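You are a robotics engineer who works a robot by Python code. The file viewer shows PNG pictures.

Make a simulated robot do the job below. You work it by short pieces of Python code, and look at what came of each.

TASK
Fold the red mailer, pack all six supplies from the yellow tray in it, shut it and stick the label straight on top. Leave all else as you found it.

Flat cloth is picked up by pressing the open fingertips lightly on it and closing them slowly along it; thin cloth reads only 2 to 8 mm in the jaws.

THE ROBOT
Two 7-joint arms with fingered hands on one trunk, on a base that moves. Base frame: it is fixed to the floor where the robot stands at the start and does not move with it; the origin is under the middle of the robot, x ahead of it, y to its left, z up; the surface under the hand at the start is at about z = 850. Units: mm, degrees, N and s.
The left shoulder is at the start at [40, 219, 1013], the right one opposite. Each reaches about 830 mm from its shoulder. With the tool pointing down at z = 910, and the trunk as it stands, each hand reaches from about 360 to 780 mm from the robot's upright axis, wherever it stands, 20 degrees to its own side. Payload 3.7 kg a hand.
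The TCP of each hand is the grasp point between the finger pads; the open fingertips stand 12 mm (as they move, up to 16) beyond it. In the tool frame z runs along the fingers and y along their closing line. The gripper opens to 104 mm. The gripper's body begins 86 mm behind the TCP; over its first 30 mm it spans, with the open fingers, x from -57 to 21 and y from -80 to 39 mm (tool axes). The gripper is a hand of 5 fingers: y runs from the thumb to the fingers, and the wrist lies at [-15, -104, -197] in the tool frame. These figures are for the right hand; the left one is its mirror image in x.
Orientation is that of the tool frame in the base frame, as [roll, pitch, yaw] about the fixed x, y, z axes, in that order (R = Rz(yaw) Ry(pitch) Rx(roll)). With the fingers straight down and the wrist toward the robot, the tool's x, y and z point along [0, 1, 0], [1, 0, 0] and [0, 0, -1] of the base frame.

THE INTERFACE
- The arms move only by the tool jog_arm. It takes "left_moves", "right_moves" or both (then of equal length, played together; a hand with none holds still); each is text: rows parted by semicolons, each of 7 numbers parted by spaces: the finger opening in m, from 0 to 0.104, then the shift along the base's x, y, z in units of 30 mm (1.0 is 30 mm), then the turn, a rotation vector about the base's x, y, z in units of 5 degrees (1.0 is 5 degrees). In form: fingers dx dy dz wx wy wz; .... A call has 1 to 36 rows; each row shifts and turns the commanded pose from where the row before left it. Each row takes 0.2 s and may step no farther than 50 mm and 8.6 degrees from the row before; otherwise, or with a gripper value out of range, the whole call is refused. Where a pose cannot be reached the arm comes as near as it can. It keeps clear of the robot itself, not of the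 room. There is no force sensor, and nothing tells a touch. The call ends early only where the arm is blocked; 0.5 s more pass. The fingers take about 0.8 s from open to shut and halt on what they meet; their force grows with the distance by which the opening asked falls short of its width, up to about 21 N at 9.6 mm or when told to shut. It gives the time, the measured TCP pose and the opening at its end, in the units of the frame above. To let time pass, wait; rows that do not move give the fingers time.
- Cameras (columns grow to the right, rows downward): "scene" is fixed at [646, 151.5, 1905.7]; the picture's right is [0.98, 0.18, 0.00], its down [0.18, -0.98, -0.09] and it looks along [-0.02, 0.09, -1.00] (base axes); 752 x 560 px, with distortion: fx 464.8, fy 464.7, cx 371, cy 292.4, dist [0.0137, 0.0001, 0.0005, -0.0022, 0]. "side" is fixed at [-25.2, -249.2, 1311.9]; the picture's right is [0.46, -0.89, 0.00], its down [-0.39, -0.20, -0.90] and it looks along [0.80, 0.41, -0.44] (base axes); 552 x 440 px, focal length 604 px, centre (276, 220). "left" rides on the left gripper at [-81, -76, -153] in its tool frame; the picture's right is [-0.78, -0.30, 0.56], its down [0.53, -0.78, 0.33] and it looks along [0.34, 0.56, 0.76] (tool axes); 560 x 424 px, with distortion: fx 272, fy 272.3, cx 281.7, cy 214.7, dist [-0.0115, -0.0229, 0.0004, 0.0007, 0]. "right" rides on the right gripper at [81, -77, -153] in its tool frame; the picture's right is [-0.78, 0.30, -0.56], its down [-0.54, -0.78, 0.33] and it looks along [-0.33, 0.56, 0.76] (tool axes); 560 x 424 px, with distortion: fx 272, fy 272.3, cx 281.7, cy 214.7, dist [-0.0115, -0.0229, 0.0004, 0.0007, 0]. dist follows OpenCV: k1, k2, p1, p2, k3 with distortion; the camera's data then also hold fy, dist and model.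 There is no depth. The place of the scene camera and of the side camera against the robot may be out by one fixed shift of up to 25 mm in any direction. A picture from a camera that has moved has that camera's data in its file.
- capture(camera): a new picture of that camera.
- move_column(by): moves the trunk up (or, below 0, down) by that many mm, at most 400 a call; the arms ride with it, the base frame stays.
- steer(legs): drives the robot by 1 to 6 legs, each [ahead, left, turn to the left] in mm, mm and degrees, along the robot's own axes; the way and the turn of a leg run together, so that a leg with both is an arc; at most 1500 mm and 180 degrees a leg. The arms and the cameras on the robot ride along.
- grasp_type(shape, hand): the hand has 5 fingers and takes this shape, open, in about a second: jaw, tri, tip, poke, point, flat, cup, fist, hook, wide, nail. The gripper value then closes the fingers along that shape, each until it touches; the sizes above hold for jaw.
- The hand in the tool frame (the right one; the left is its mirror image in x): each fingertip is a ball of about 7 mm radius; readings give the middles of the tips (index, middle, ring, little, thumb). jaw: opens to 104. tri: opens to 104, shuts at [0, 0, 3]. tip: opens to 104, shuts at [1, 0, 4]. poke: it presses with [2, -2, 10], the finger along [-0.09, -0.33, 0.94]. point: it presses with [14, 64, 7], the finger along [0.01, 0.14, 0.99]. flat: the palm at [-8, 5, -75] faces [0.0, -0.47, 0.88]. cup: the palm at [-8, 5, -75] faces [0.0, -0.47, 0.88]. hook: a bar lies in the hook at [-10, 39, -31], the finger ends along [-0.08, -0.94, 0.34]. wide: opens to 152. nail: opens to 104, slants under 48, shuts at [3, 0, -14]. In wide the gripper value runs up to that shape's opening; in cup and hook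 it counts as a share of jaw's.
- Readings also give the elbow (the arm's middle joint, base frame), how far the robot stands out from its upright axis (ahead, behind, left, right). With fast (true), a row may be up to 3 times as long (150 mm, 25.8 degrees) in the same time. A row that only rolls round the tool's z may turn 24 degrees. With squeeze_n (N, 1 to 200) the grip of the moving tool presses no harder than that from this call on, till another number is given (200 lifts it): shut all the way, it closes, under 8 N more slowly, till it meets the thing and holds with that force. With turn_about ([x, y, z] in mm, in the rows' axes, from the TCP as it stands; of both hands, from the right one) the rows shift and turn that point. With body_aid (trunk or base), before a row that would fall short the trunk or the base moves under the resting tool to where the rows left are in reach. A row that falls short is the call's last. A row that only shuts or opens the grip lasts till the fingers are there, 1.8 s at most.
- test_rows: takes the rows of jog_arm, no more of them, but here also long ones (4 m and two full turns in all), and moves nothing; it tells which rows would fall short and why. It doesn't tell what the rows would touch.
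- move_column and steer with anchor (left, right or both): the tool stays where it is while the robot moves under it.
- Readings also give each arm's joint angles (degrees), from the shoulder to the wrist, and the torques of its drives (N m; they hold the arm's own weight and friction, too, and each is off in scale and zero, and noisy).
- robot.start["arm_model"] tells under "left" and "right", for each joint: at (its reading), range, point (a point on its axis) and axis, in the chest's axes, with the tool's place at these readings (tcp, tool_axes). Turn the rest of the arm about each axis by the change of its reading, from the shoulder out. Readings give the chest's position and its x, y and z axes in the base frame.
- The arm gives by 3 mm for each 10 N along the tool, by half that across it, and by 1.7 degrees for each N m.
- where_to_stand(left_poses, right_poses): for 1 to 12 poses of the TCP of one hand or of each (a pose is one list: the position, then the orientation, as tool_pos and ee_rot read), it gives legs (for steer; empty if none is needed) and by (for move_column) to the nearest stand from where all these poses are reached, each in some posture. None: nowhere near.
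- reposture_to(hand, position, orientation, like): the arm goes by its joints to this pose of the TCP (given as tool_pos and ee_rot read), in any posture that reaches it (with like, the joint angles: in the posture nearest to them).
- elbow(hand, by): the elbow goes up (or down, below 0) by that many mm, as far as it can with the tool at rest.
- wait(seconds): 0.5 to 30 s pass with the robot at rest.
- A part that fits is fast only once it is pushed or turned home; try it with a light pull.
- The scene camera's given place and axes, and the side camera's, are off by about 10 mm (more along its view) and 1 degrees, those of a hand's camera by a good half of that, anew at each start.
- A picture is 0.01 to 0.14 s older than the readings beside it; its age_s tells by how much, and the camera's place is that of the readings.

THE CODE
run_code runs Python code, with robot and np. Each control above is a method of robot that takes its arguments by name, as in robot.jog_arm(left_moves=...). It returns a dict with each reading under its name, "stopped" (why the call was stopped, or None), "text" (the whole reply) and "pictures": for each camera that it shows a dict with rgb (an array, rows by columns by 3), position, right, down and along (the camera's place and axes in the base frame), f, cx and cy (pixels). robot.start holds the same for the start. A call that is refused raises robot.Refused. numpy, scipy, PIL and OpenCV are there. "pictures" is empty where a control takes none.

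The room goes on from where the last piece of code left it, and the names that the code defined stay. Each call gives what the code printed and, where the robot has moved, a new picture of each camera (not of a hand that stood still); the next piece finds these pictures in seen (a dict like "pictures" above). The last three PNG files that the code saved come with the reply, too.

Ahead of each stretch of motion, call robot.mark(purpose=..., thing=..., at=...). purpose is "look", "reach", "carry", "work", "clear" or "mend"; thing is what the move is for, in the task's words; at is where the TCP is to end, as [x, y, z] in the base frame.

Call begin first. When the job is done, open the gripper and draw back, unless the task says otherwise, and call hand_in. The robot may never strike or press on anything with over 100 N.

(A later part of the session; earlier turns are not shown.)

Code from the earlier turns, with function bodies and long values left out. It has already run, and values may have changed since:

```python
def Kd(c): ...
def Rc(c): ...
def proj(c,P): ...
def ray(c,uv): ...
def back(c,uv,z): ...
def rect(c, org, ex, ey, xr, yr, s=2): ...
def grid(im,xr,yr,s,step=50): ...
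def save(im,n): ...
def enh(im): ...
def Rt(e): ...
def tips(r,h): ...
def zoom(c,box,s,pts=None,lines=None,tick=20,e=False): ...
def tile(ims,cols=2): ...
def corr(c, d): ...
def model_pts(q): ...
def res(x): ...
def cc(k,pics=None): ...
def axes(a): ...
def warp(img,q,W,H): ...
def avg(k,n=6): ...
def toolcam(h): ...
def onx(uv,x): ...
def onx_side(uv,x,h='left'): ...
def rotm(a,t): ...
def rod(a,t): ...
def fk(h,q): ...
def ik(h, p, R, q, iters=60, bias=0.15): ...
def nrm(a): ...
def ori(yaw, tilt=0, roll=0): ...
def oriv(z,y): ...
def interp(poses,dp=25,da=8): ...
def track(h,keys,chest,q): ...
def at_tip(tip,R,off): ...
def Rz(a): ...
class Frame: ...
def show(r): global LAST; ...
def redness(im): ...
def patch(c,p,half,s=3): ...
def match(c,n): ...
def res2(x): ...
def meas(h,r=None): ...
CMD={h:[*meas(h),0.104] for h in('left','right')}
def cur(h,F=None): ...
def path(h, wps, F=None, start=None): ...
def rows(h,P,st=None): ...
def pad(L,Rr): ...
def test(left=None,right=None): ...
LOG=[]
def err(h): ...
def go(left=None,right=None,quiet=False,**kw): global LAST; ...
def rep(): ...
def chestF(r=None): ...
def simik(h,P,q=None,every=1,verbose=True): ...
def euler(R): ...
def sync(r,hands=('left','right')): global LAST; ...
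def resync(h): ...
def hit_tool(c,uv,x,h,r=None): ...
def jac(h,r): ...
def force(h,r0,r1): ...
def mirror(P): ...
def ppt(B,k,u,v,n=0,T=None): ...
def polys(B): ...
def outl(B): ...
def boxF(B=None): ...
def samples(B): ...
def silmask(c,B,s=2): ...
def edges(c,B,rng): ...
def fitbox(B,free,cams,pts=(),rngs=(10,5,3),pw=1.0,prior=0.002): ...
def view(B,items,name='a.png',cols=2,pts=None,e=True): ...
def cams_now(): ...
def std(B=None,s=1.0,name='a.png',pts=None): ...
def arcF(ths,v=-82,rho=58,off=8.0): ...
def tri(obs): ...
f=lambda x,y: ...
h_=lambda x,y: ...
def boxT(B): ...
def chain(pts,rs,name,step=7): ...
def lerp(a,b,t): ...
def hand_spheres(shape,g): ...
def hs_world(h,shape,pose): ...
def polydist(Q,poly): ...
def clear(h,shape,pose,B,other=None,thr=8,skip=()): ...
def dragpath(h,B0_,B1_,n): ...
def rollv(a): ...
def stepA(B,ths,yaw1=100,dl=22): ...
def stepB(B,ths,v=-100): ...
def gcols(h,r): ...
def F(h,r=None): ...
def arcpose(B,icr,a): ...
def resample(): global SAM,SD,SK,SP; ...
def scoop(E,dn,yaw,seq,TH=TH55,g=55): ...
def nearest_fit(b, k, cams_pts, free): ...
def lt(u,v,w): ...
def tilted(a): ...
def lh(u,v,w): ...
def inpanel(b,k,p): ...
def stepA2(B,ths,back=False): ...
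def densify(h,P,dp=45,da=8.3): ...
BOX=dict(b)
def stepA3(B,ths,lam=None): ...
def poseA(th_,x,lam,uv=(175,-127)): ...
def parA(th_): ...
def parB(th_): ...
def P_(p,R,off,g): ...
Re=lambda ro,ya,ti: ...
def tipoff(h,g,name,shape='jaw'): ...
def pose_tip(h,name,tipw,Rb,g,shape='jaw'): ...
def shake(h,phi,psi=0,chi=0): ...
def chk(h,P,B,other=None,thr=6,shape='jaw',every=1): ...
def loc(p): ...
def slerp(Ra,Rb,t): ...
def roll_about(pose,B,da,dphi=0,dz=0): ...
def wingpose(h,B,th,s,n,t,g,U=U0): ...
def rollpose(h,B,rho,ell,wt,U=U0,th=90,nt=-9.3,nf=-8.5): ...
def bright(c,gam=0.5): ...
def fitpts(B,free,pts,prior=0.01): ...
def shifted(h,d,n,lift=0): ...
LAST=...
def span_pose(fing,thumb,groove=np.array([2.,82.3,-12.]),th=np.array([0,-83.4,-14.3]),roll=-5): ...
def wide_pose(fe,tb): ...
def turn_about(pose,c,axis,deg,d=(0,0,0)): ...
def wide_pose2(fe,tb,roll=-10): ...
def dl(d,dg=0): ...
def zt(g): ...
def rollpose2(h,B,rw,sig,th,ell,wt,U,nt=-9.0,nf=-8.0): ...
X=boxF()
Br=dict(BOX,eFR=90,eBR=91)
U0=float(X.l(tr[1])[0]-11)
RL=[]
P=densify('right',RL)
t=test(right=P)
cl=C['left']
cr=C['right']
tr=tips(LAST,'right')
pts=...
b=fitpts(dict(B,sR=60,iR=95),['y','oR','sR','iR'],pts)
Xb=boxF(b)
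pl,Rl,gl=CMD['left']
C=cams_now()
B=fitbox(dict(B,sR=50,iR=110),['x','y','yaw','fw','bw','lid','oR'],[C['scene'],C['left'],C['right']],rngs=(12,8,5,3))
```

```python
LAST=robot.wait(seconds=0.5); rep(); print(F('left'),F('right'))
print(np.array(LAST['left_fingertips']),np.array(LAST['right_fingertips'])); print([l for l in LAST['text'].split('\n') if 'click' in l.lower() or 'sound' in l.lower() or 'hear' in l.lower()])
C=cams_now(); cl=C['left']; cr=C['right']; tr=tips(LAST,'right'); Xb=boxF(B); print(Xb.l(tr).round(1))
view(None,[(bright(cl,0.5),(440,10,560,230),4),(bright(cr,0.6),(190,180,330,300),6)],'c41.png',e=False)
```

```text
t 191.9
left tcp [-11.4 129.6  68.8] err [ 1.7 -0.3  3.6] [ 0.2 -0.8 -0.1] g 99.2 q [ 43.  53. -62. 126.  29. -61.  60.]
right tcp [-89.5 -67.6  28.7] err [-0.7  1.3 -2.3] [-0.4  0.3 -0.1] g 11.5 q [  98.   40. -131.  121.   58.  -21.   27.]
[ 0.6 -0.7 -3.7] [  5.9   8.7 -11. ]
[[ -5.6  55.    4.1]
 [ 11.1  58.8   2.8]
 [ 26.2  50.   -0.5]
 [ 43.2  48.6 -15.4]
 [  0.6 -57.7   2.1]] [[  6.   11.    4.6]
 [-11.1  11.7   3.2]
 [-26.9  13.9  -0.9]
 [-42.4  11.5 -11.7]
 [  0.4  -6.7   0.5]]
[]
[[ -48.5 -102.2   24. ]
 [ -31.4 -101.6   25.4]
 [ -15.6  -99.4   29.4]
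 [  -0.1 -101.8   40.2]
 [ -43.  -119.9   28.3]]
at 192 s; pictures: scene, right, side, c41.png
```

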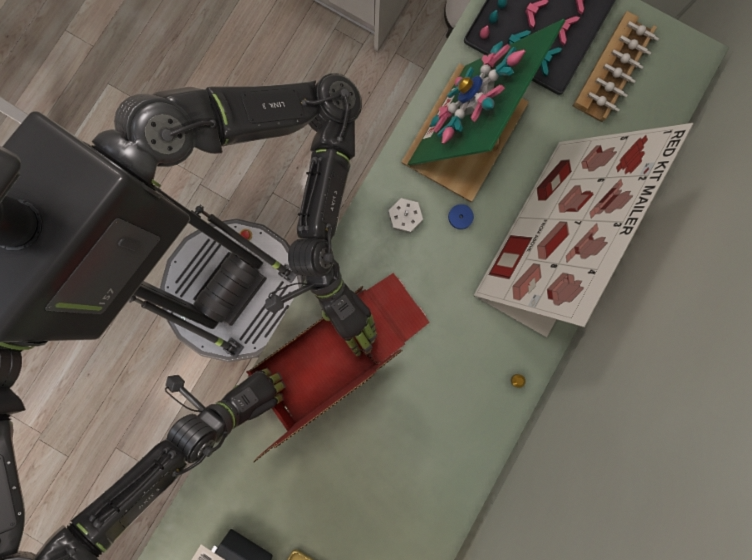

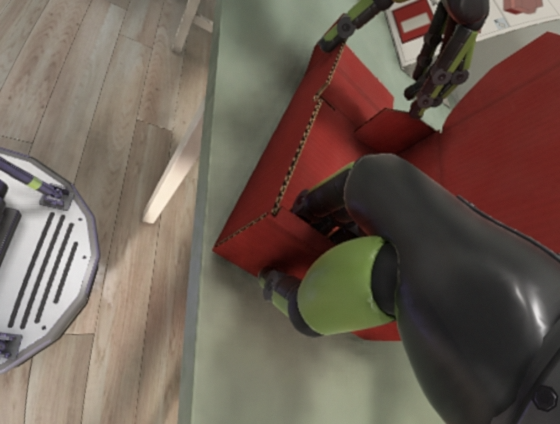

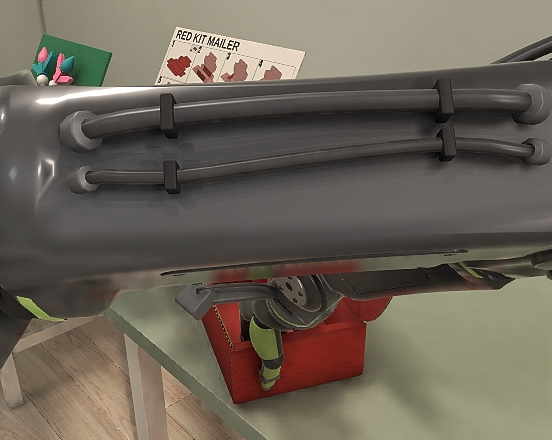

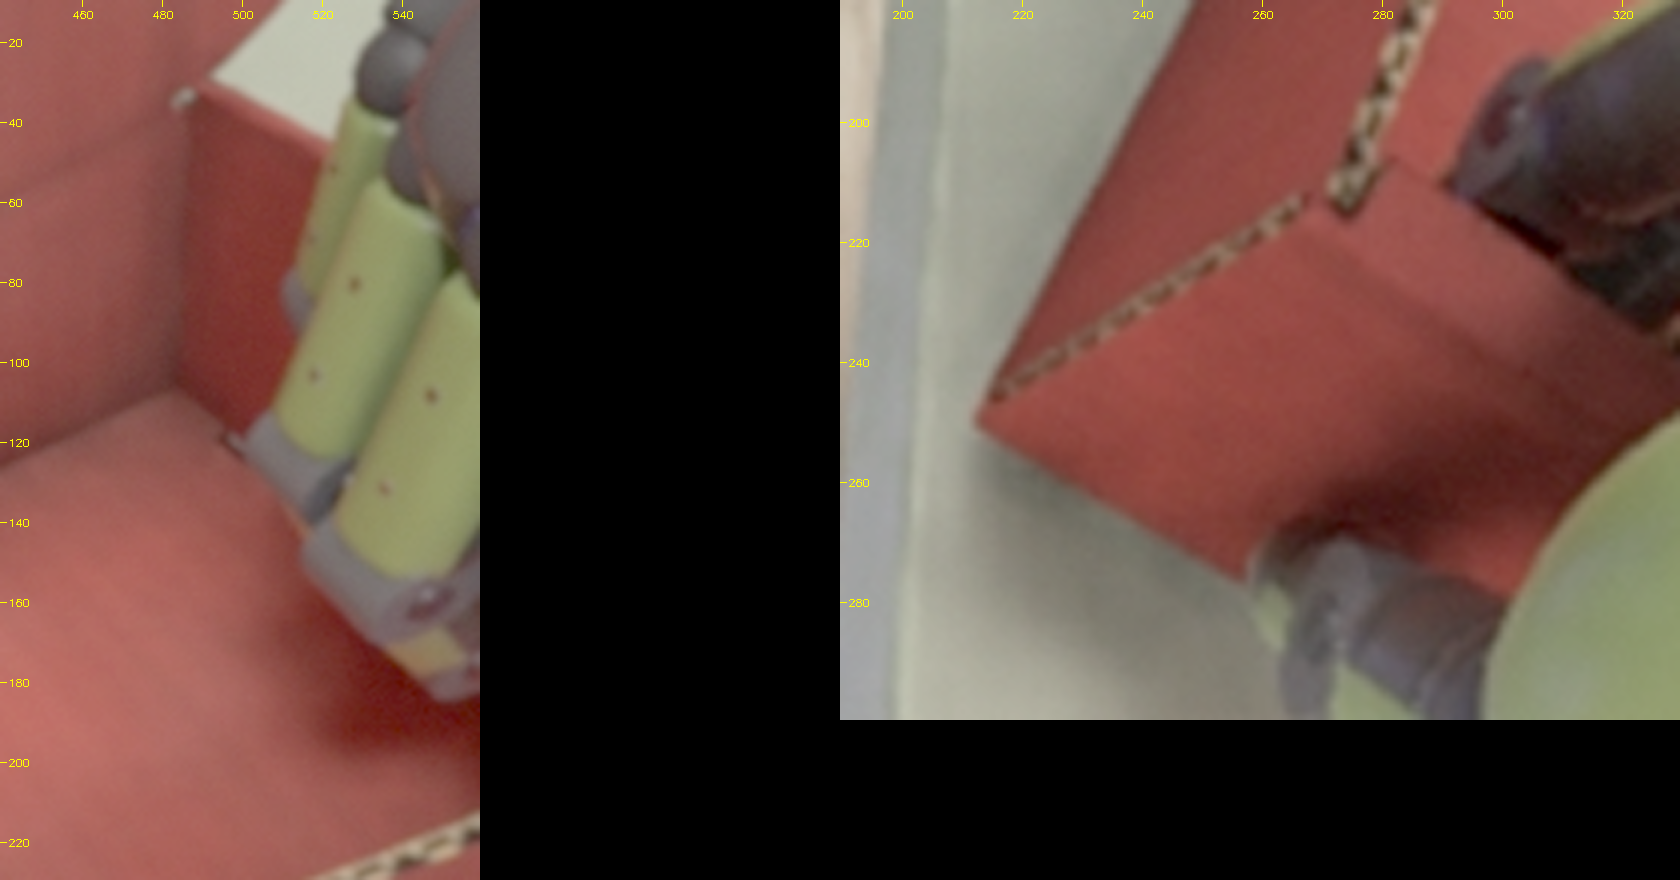

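```python
print([ (i,[l for l in r['text'].split('\n') if 'click' in l.lower()]) for i,r in enumerate(LOG) if 'click' in r['text'].lower()])
print(LAST.keys())
B=fitbox(dict(B,sR=80,iR=100),['x','y','yaw','fw','bw','lid','oR'],[C['scene'],C['left'],C['right']],rngs=(5,3))
for s in (45,60,75,90):
    b=dict(B,sR=s,iR=180-s); print(s,'right',[proj(cr,ppt(b,k,u,v,n)).round(1) for k,u,v,n in (('oR',-77.6,-189.7,-1.5),('sR',-73.3,-189.7,-1.5),('sR',-73.3,-197.2,-1.5),('iR',-73.3,-197.2,-1.5))],'left',[proj(cl,ppt(b,k,u,v,n)).round(1) for k,u,v,n in (('sR',73.3,-189.7,-1.5),('iR',73.3,-197.2,-1.5),('iR',71,-265.6,-1.5),('iR',55,-265.6,-1.5))])
view(None,[(bright(cl,0.5),(470,20,530,140),8),(bright(cr,0.6),(250,190,310,240),12),(bright(C['side'],0.7),(220,320,380,410),5)],'c42.png',cols=3,e=False)
```

```text
[]
dict_keys(['stopped', 'text', 'clock', 'left_tool_pos', 'left_ee_rot', 'left_grip_width', 'left_shape', 'left_fingertips', 'left_joint angles', 'left_joint torques', 'left_elbow', 'right_tool_pos', 'right_ee_rot', 'right_grip_width', 'right_shape', 'right_fingertips', 'right_joint angles', 'right_joint torques', 'right_elbow', 'trunk travel left (down, up)', 'robot x, y, heading', 'stands out', 'chest position', 'chest axes', 'pictures'])
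{'x': (-13.2, 0.2), 'y': (29.6, 0.3), 'yaw': (-18.0, 0.1), 'fw': (91.0, 0.5), 'bw': (93.6, 0.5), 'lid': (-2.8, 0.8), 'oR': (91.2, 0.4)} n [143, 56, 107] med 0.39
45 right [array([263.9, 219.2]), array([272.6, 222.6]), array([282.2, 210.1]), array([282.5, 206.8])] left [array([497.3,  28.4]), array([487.6,  28. ]), array([485.3, 102.1]), array([496.8, 111.2])]
60 right [array([263.9, 219.2]), array([273.1, 221.9]), array([281.5, 208.7]), array([281.4, 206.1])] left [array([496.9,  28.3]), array([486. ,  30.7]), array([483.9, 104.1]), array([495.3, 113.2])]
75 right [array([263.9, 219.2]), array([273.5, 221.2]), array([280.3, 208.2]), array([279.7, 206.3])] left [array([496.4,  28.3]), array([485. ,  33.5]), array([482.9, 106.1]), array([494.3, 115.2])]
90 right [array([263.9, 219.2]), array([273.8, 220.5]), array([278.5, 208.6]), array([277.7, 207.3])] left [array([496. ,  28.5]), array([484.6,  36.1]), array([482.5, 107.9]), array([493.8, 117. ])]
at 192 s; pictures: none, as the robot has not moved
```

```python
view(None,[(bright(cl,0.5),(470,20,530,140),7),(bright(cr,0.6),(250,190,310,240),10),(bright(C['side'],0.7),(220,320,380,410),4)],'c43.png',cols=3,e=False)
```

```text
at 192 s; pictures: c43.png
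```

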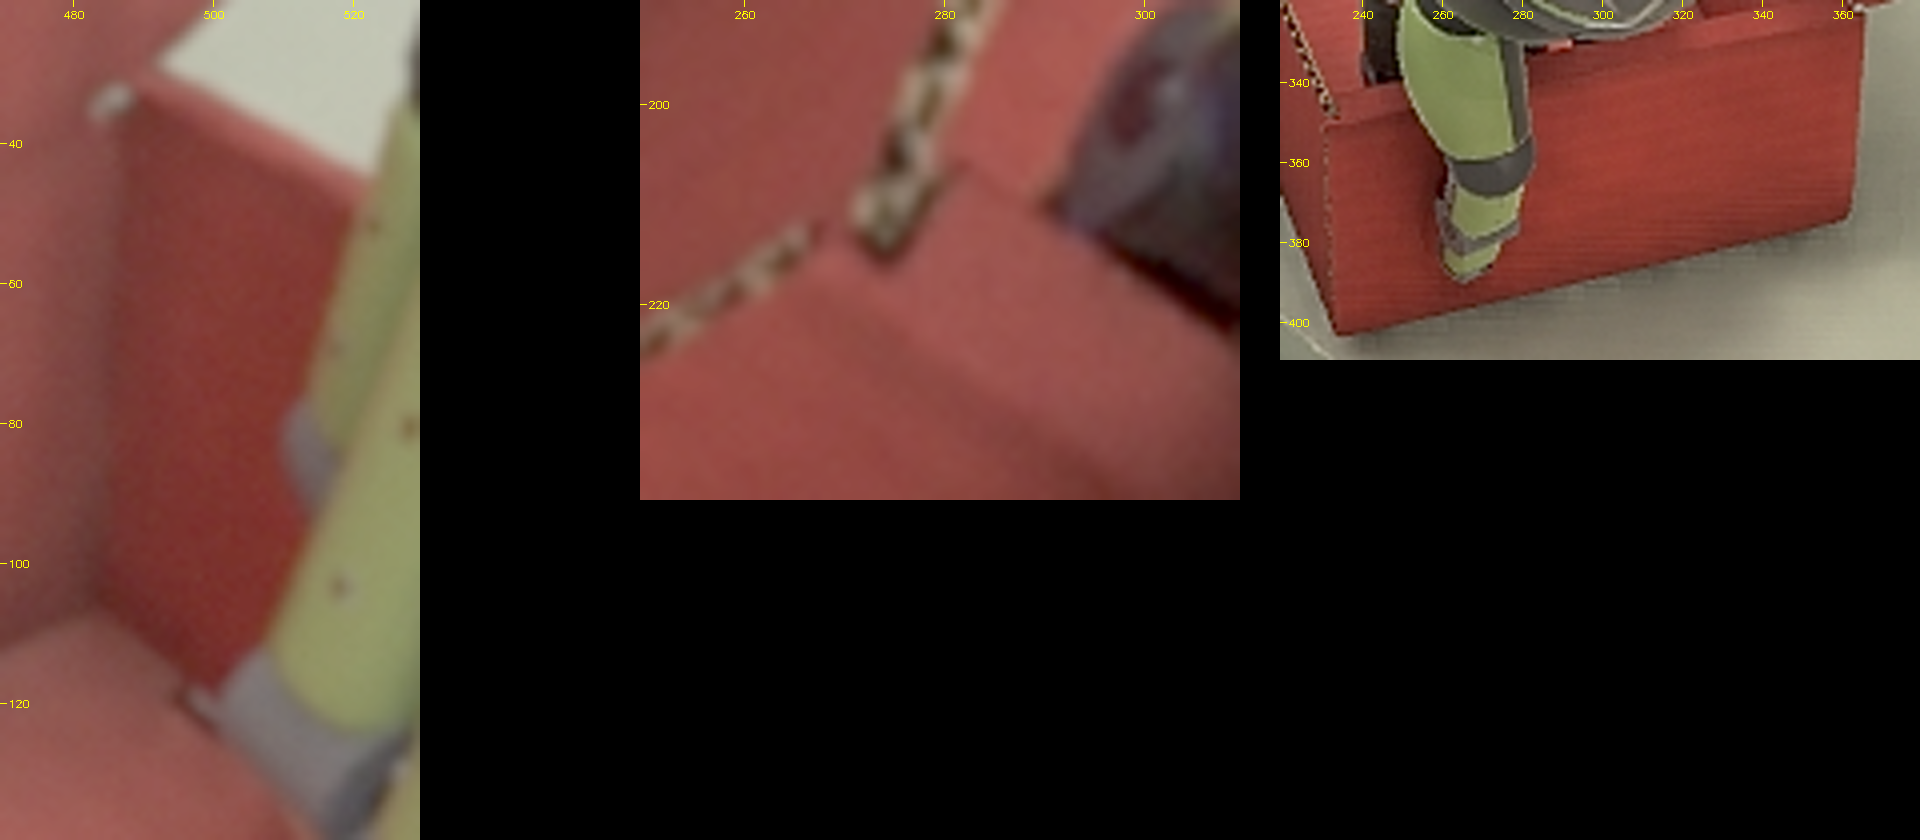

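```python
BOX.update({k:B[k] for k in ('x','y','yaw')}); BOX.update(fw=88,bw=88,lid=-2,oR=90.5,sR=88,iR=91.5,eFR=90,eBR=90,eBL=92); X=boxF(); Bn=dict(BOX)
RH=('right','jaw',(*meas('right'),0.006))
steps=[# fw,e,h,s,n,tilt,yaw,g
(86,-5,42,56,-18,22,-15,60),(87,14,41,55,-10,22,-18,58),(88,36,40,55,-9,24,-24,54),(88,58,40,55,-9,26,-30,50),(88,80,40,55,-9,28,-36,46),(87,102,40,55,-9,30,-42,44),
(86,123,40,55,-9,32,-48,44),(85,143,40,55,-9,34,-54,44),(84,160,40,55,-9,36,-60,44),
(85,135,40,55,-9,37,-60,46),(85,108,40,55,-9,38,-60,50),(85,80,42,53,-9,40,-60,56)]
PF=[];BFs=[]
for fw,e,hh,s,n,tl,yw,g in steps:
    b=dict(Bn,fw=fw,eFL=e); th=ppt(b,'eFL',-77.2-hh,115.7+s,n); p=pose_tip('left','thtip',th,ori(yw,tl,-6),g); PF.append(p);BFs.append(b)
    print(fw,e,X.l(th).round(),clear('left','jaw',p,b,other=RH,thr=8))
cL=cur('left',X); p0,R0_,g0=loc(PF[0]); print(cL[0].round(),p0.round())
PT1=path('left',[(cL[0]+[0,7,0],None,116,10),(cL[0]+[-3,9,12],None,122,14),(cL[0]+[-22,30,30],slerp(cL[1],R0_,0.4),104,35),(p0+[-6,-8,44],slerp(cL[1],R0_,0.8),104,35)],X)
PT2=path('left',[(p0+[-6,0,18],R0_,g0+8,25),(p0,R0_,g0,25)],X,start=loc(PT1[-1]))
chk('left',PT1[2:]+PT2,Bn,RH,thr=10); print(len(PT1),len(PT2))
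test(left=densify('left',PT1+PT2+PF));
```

```text
86 -5 [-103.  170.   42.] {}
87 14 [-76. 171.  43.] {'eFL': (1, 'thtip')}
88 36 [-54. 165.  42.] {'eFL': (0, 'thtip')}
88 58 [-37. 152.  43.] {'eFL': (0, 'thtip'), 'eBL': (5, 'ixtip')}
88 80 [-26. 134.  43.] {'eFL': (0, 'thtip'), 'eBL': (-3, 'midtip')}
87 102 [-24. 113.  44.] {'eFL': (0, 'thtip'), 'eBL': (5, 'ringtip')}
86 123 [-29.  93.  45.] {'eFL': (0, 'thtip')}
85 143 [-41.  77.  45.] {'eFL': (0, 'thtip')}
84 160 [-54.  67.  44.] {'fw': (3, 'th1'), 'eFL': (-3, 'th2')}
85 135 [-36.  83.  45.] {'eFL': (0, 'thtip')}
85 108 [-26. 107.  46.] {'eFL': (0, 'thtip')}
85 80 [-30. 134.  48.] {'eFL': (0, 'thtip')}
[-31.  95.  65.] [-70. 163.  58.]
6 3
21 rows: every row is in reach
left fingertips at the last pose, as now bent (base frame): [[601.0, 101.0, 956.0], [617.0, 95.0, 959.0], [634.0, 99.0, 953.0], [653.0, 106.0, 962.0], [622.0, 186.0, 885.0]]
at 192 s; pictures: scene, side
```

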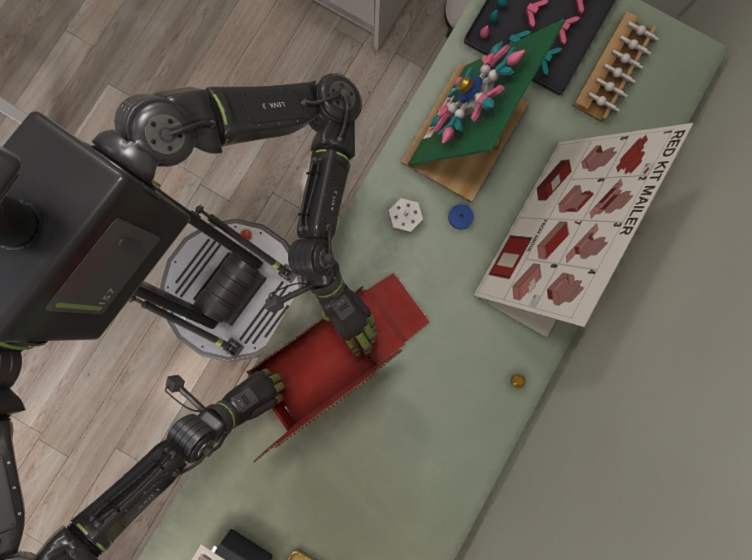

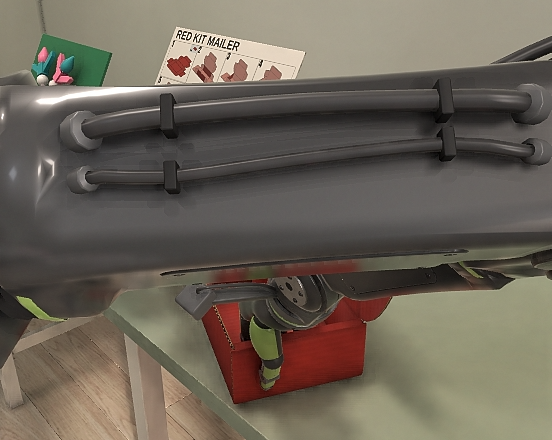

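```python
pr,Rr,gr=CMD['right']
robot.mark(purpose='reach',thing='front left ear of the red mailer',at=list(PT1[-1][0].round()))
go(left=densify('left',PT1),right=[(pr-[0,0,4],Rr,0.0),(pr-[0,0,8],Rr,0.0)],squeeze_n=200)
LAST=robot.grasp_type(shape='jaw',hand='left'); CMD['left'][2]=0.104; rep(); print(F('right'),np.array(LAST['right_fingertips']))
C=cams_now(); B=fitbox(dict(Bn),['x','y','yaw','fw','bw','lid','eBL','eFL'],[C['scene'],C['left'],C['right']],rngs=(10,6,3)); std(B,1.0,'c44.png')
```

```text
t 194.1
left tcp [-35.6 199.2 102.4] err [ 1.9 -1.2  0. ] [ 0.4 -0.3  0. ] g 100.9 q [ 37.  77. -60. 130.  35. -29.  47.]
right tcp [-90.  -66.6  27.6] err [-1.2  2.4  4.6] [ 0.1 -0.1 -0.1] g 10.1 q [  96.   40. -129.  120.   58.  -22.   25.]
t 195.0
left tcp [-35.8 199.  102.4] err [ 1.7 -1.4  0. ] [ 0.4 -0.2  0. ] g 100.9 q [ 37.  77. -60. 130.  35. -29.  47.]
right tcp [-90.  -66.6  27.6] err [-1.2  2.4  4.6] [ 0.1 -0.1 -0.1] g 10.1 q [  96.   40. -129.  120.   58.  -22.   25.]
[  5.1   9.5 -19.8] [[  6.9   9.7   4.4]
 [-11.   11.3   1.8]
 [-28.6  11.2  -0.7]
 [-42.5  10.6 -12.1]
 [  1.9  -7.4   0.9]]
{'x': (-13.5, 0.1), 'y': (30.3, 0.2), 'yaw': (-18.5, 0.1), 'fw': (91.7, 0.3), 'bw': (93.5, 0.5), 'lid': (-3.4, 0.8), 'eBL': (91.0, 0.7), 'eFL': (-4.7, 0.4)} n [181, 98, 138] med 0.46
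at 195 s; pictures: scene, left, side, c44.png
```

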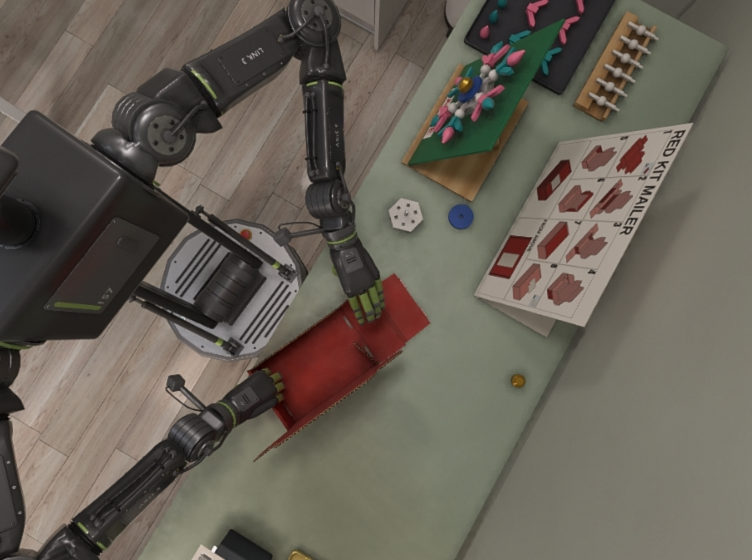

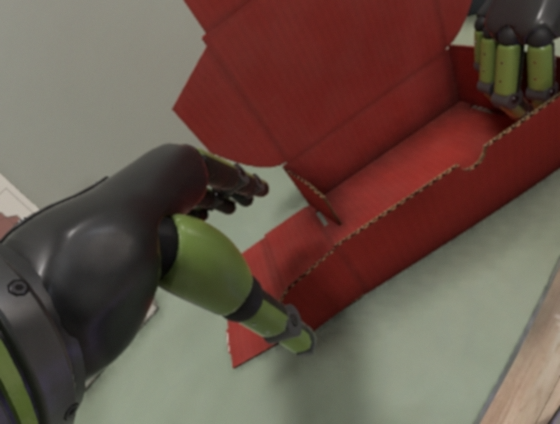

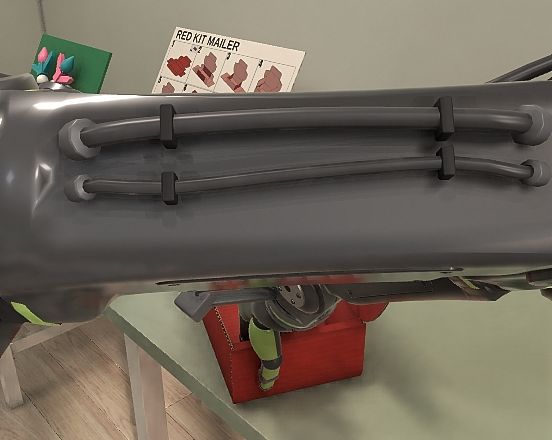

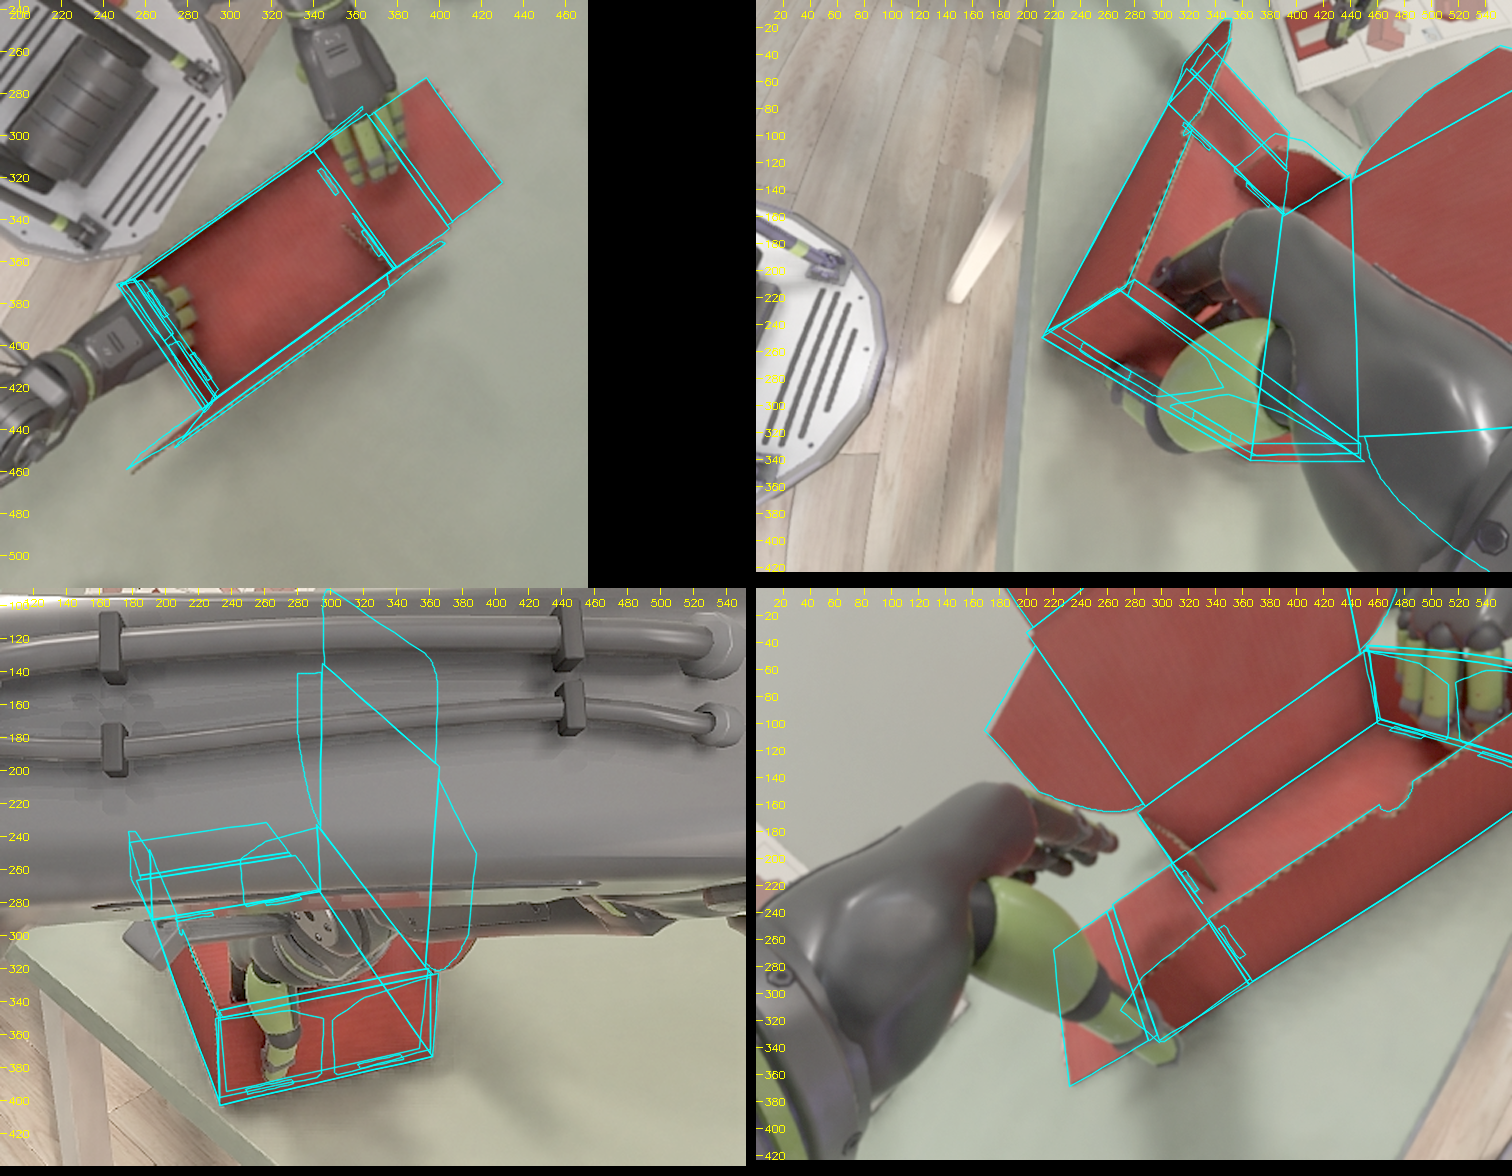

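```python
pr,Rr,gr=CMD['right']
robot.mark(purpose='work',thing='right inner wall of the red mailer (check that it holds)',at=list((pr+[0,0,7]).round()))
go(right=[(pr+[0,0,6],Rr,0.0),(pr+[0,0,7]+X.R@np.array([0,3.,0]),Rr,0.034),(pr+[0,0,7]+X.R@np.array([0,3.,0]),Rr,0.034)])
print(np.array(LAST['right_fingertips']))
C=cams_now(); B=fitbox(dict(B,eBL=104),['x','y','yaw','fw','bw','lid','oR','eBL'],[C['scene'],C['left'],C['right']],rngs=(10,6,3)); std(B,1.0,'c45.png')
view(None,[(bright(C['left'],0.5),(430,20,560,160),6),(bright(C['right'],0.6),(190,180,330,300),6)],'c46.png',e=False)
```

```text
t 196.8
left tcp [-35.3 199.4 102.2] err [ 2.2 -0.9 -0.2] [ 0.4 -0.2  0. ] g 100.9 q [ 36.  77. -60. 130.  34. -29.  48.]
right tcp [-88.9 -65.8  29.3] err [-1.   0.3 -0.7] [-0.3  0.3 -0.2] g 36.3 q [  95.   40. -128.  120.   58.  -23.   24.]
[[  5.4  25.2   4. ]
 [-11.1  26.7   4.3]
 [-26.8  23.4   0.1]
 [-43.   24.  -11.9]
 [ -0.8 -24.    3.1]]
{'x': (-13.3, 0.1), 'y': (21.8, 0.3), 'yaw': (-18.5, 0.1), 'fw': (84.3, 0.5), 'bw': (85.5, 0.7), 'lid': (12.7, 1.4), 'oR': (86.1, 0.7), 'eBL': (102.0, 1.0)} n [77, 75, 137] med 0.57
at 197 s; pictures: scene, right, side, c45.png, c46.png
```

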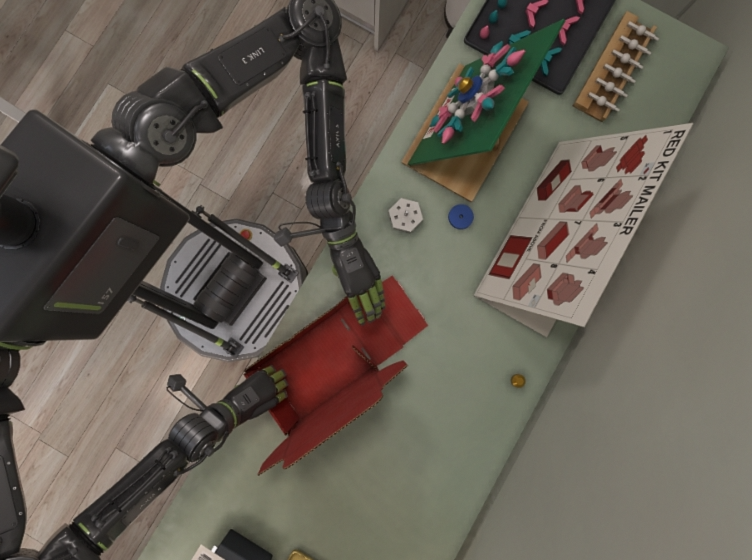

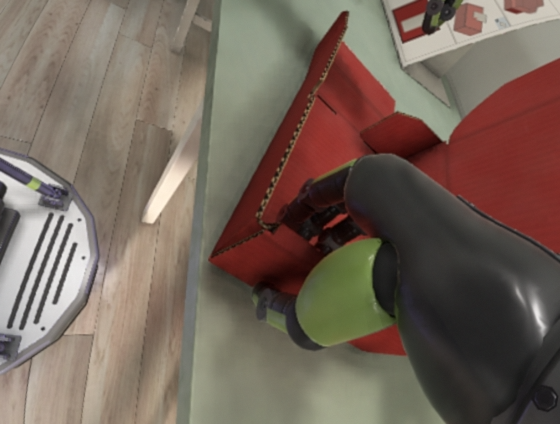

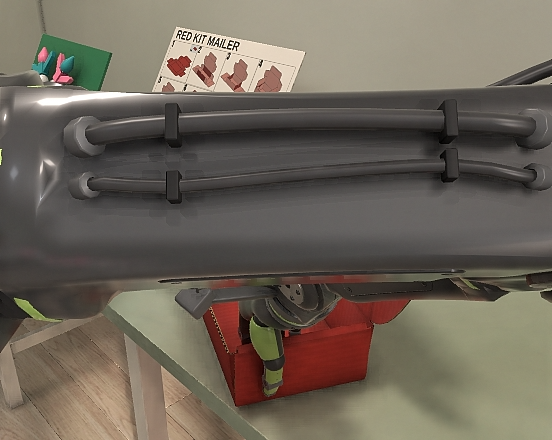

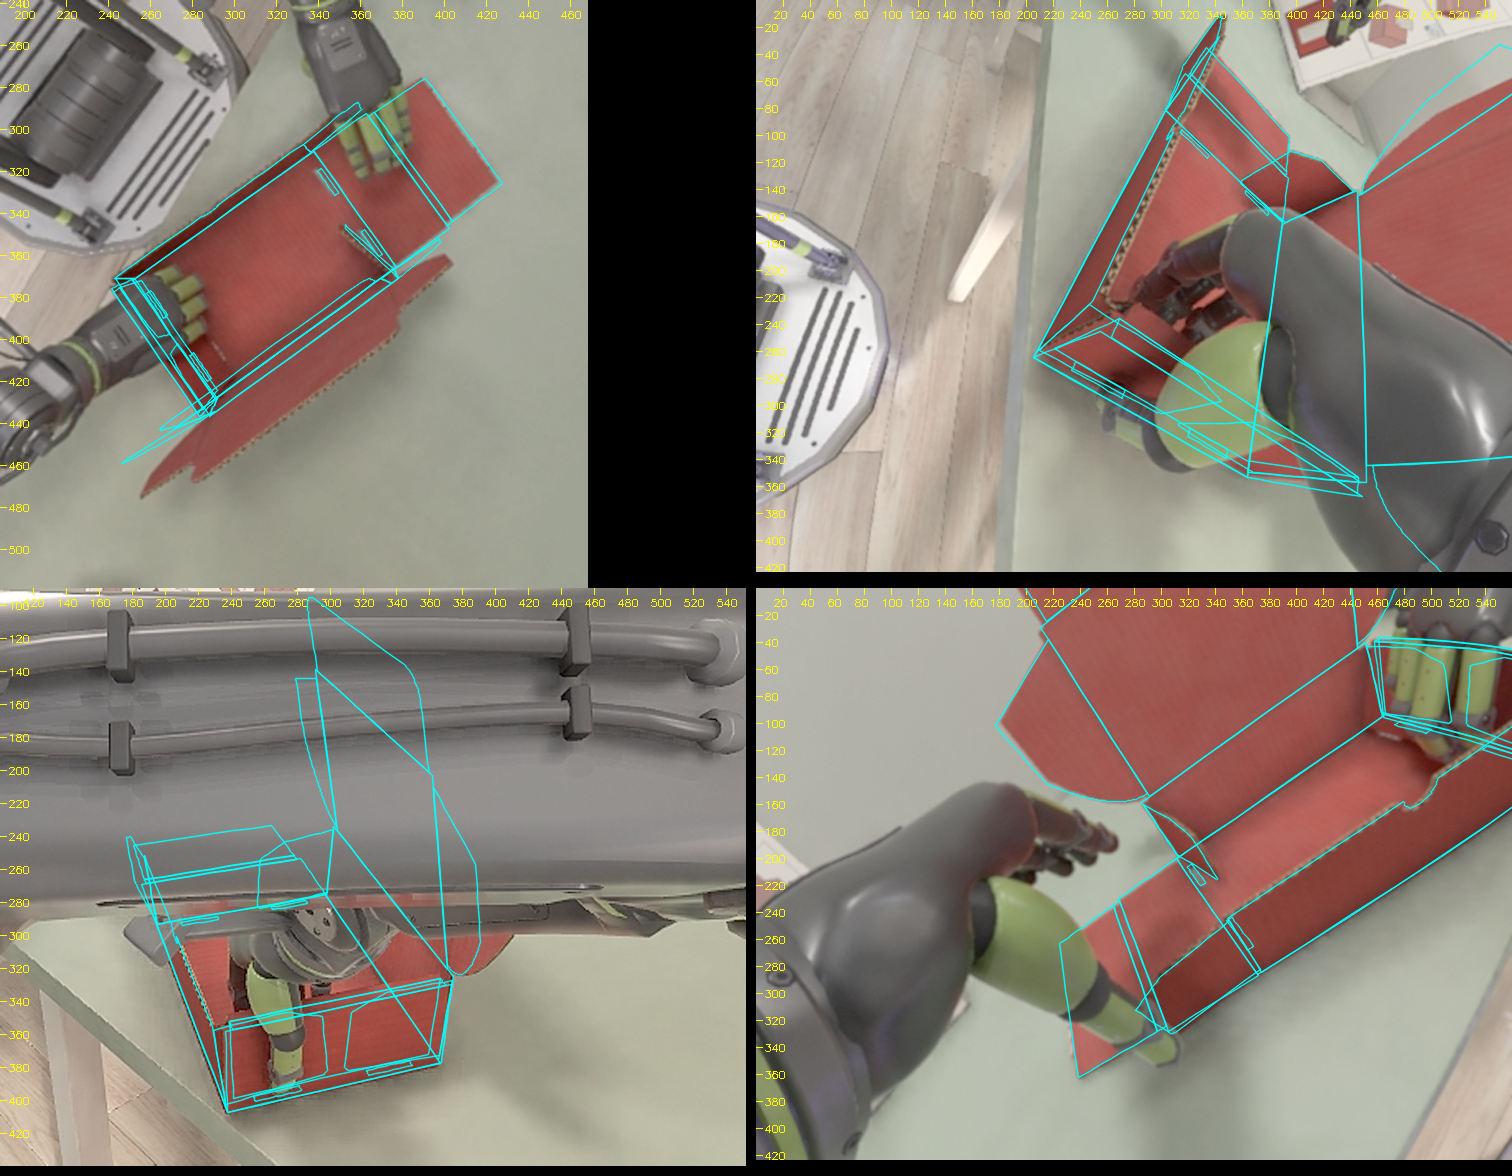

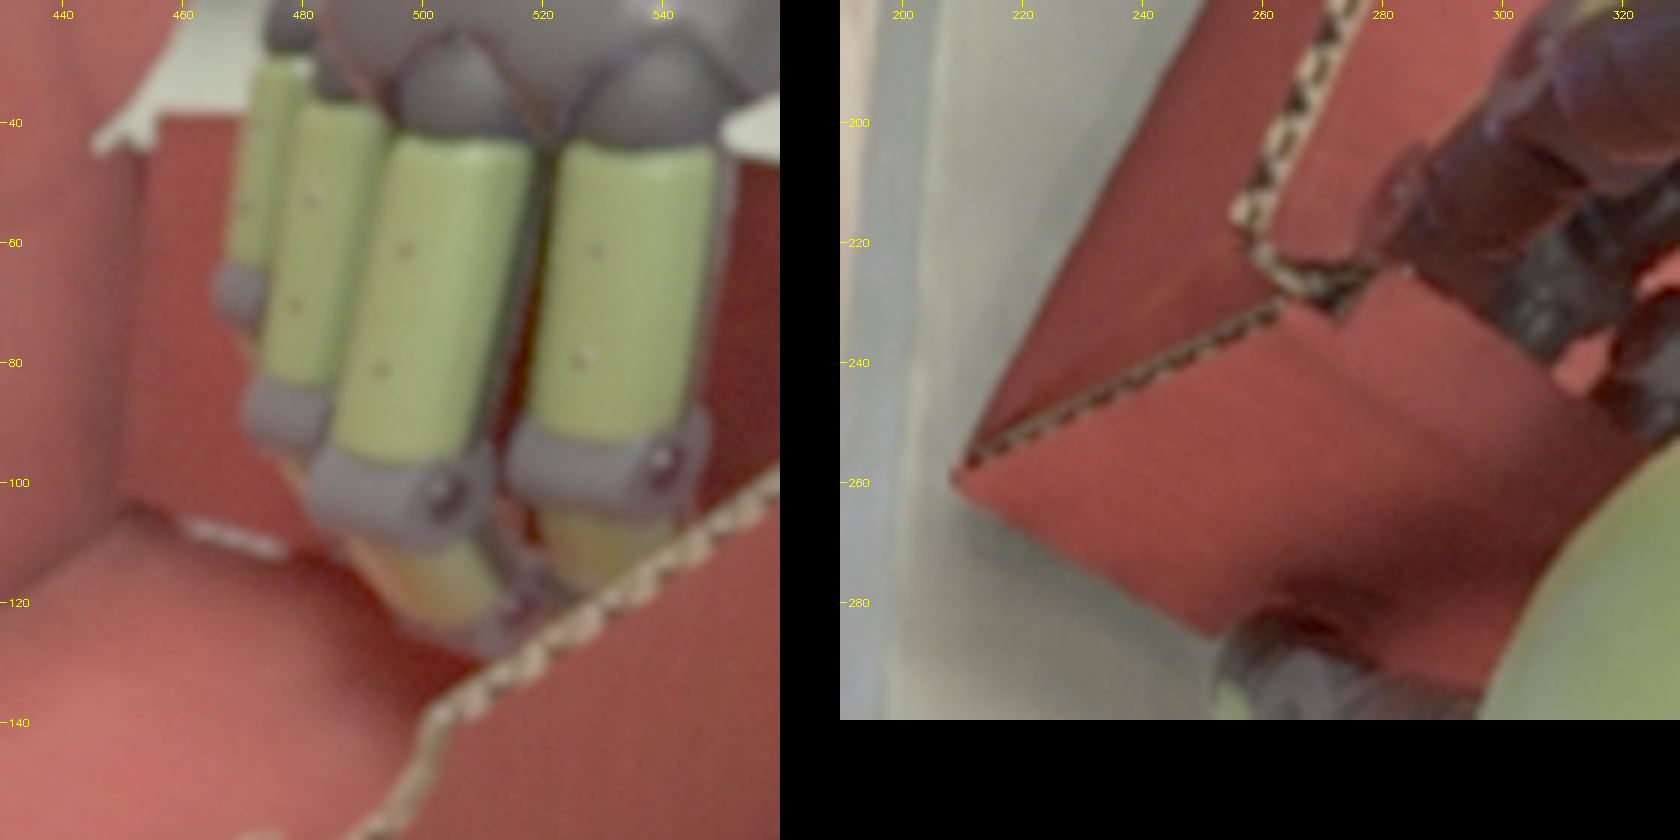

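```python
B=fitbox(dict(B,lid=-2,bw=82,fw=83,oR=90,sR=45,iR=112),['x','y','yaw','fw','bw','lid'],[C['scene'],C['left'],C['right']],rngs=(10,6,3))
BOX.update({k:B[k] for k in ('x','y','yaw','fw','bw','lid')}); X=boxF(); print(X.l(tips(LAST,'right')).round(1),cur('right',X)[0])
U0=cur('right',X)[0][0]
P=[(X.w([U0,-109.5,29]),X.R@ori(90,0),0.022),(X.w([U0,-113,27]),X.R@ori(90,0),0.010),(X.w([U0,-114.5,26]),X.R@ori(90,0),0.0),(X.w([U0,-114.5,26]),X.R@ori(90,0),0.0)]
robot.mark(purpose='mend',thing='right inner wall of the red mailer',at=list(P[-1][0].round()))
go(right=densify('right',P)); LAST=robot.wait(seconds=0.6); rep(); print(np.array(LAST['right_fingertips']),F('right'))
C=cams_now(); B=fitbox(dict(B,sR=65,iR=114,bw=84,fw=85),['x','y','yaw','fw','bw','lid','oR','eBL'],[C['scene'],C['left'],C['right']],rngs=(10,6,3)); std(B,1.0,'c47.png')
view(None,[(bright(C['left'],0.5),(430,20,560,160),6),(bright(C['right'],0.6),(190,180,330,300),6)],'c48.png',e=False)
```

```text
{'x': (-13.4, 0.1), 'y': (21.6, 0.2), 'yaw': (-18.4, 0.1), 'fw': (84.3, 0.4), 'bw': (86.0, 0.4), 'lid': (-1.7, 0.8)} n [140, 92, 149] med 0.73
[[ -49.7  -81.6   25.1]
 [ -33.2  -80.    24.8]
 [ -17.4  -83.2   28.9]
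 [  -1.2  -82.4   40.9]
 [ -43.1 -130.8   26.4]] [ -43.04 -106.73   30.  ]
t 198.4
left tcp [-35.4 201.5 101.5] err [ 2.1  1.1 -0.9] [ 0.4 -0.2  0. ] g 100.9 q [ 36.  77. -60. 130.  34. -29.  48.]
right tcp [-91.4 -72.5  24.4] err [-1.   0.9 -1.6] [-0.3  0.3 -0.1] g 16.9 q [  94.   42. -128.  120.   57.  -23.   24.]
t 199.0
left tcp [-35.5 201.4 101.5] err [ 2.   1.1 -0.9] [ 0.4 -0.2  0. ] g 100.9 q [ 36.  77. -60. 130.  34. -29.  48.]
right tcp [-91.5 -72.3  24.6] err [-1.1  1.1 -1.4] [-0.3  0.3  0. ] g 13.2 q [  95.   42. -128.  120.   57.  -23.   24.]
[[  5.6  12.1   4.2]
 [-11.   13.2   1.9]
 [-27.9  12.4  -0.1]
 [-43.2  12.9 -12.7]
 [ -0.1  -7.3   0.2]] [ 3.1  5.4 -9.6]
{'x': (-12.8, 0.2), 'y': (25.6, 0.2), 'yaw': (-17.7, 0.1), 'fw': (84.8, 0.3), 'bw': (86.4, 0.4), 'lid': (-2.1, 0.8), 'oR': (90.7, 0.3), 'eBL': (104.5, 0.9)} n [152, 103, 123] med 0.34
at 199 s; pictures: scene, right, side, c47.png, c48.png
```

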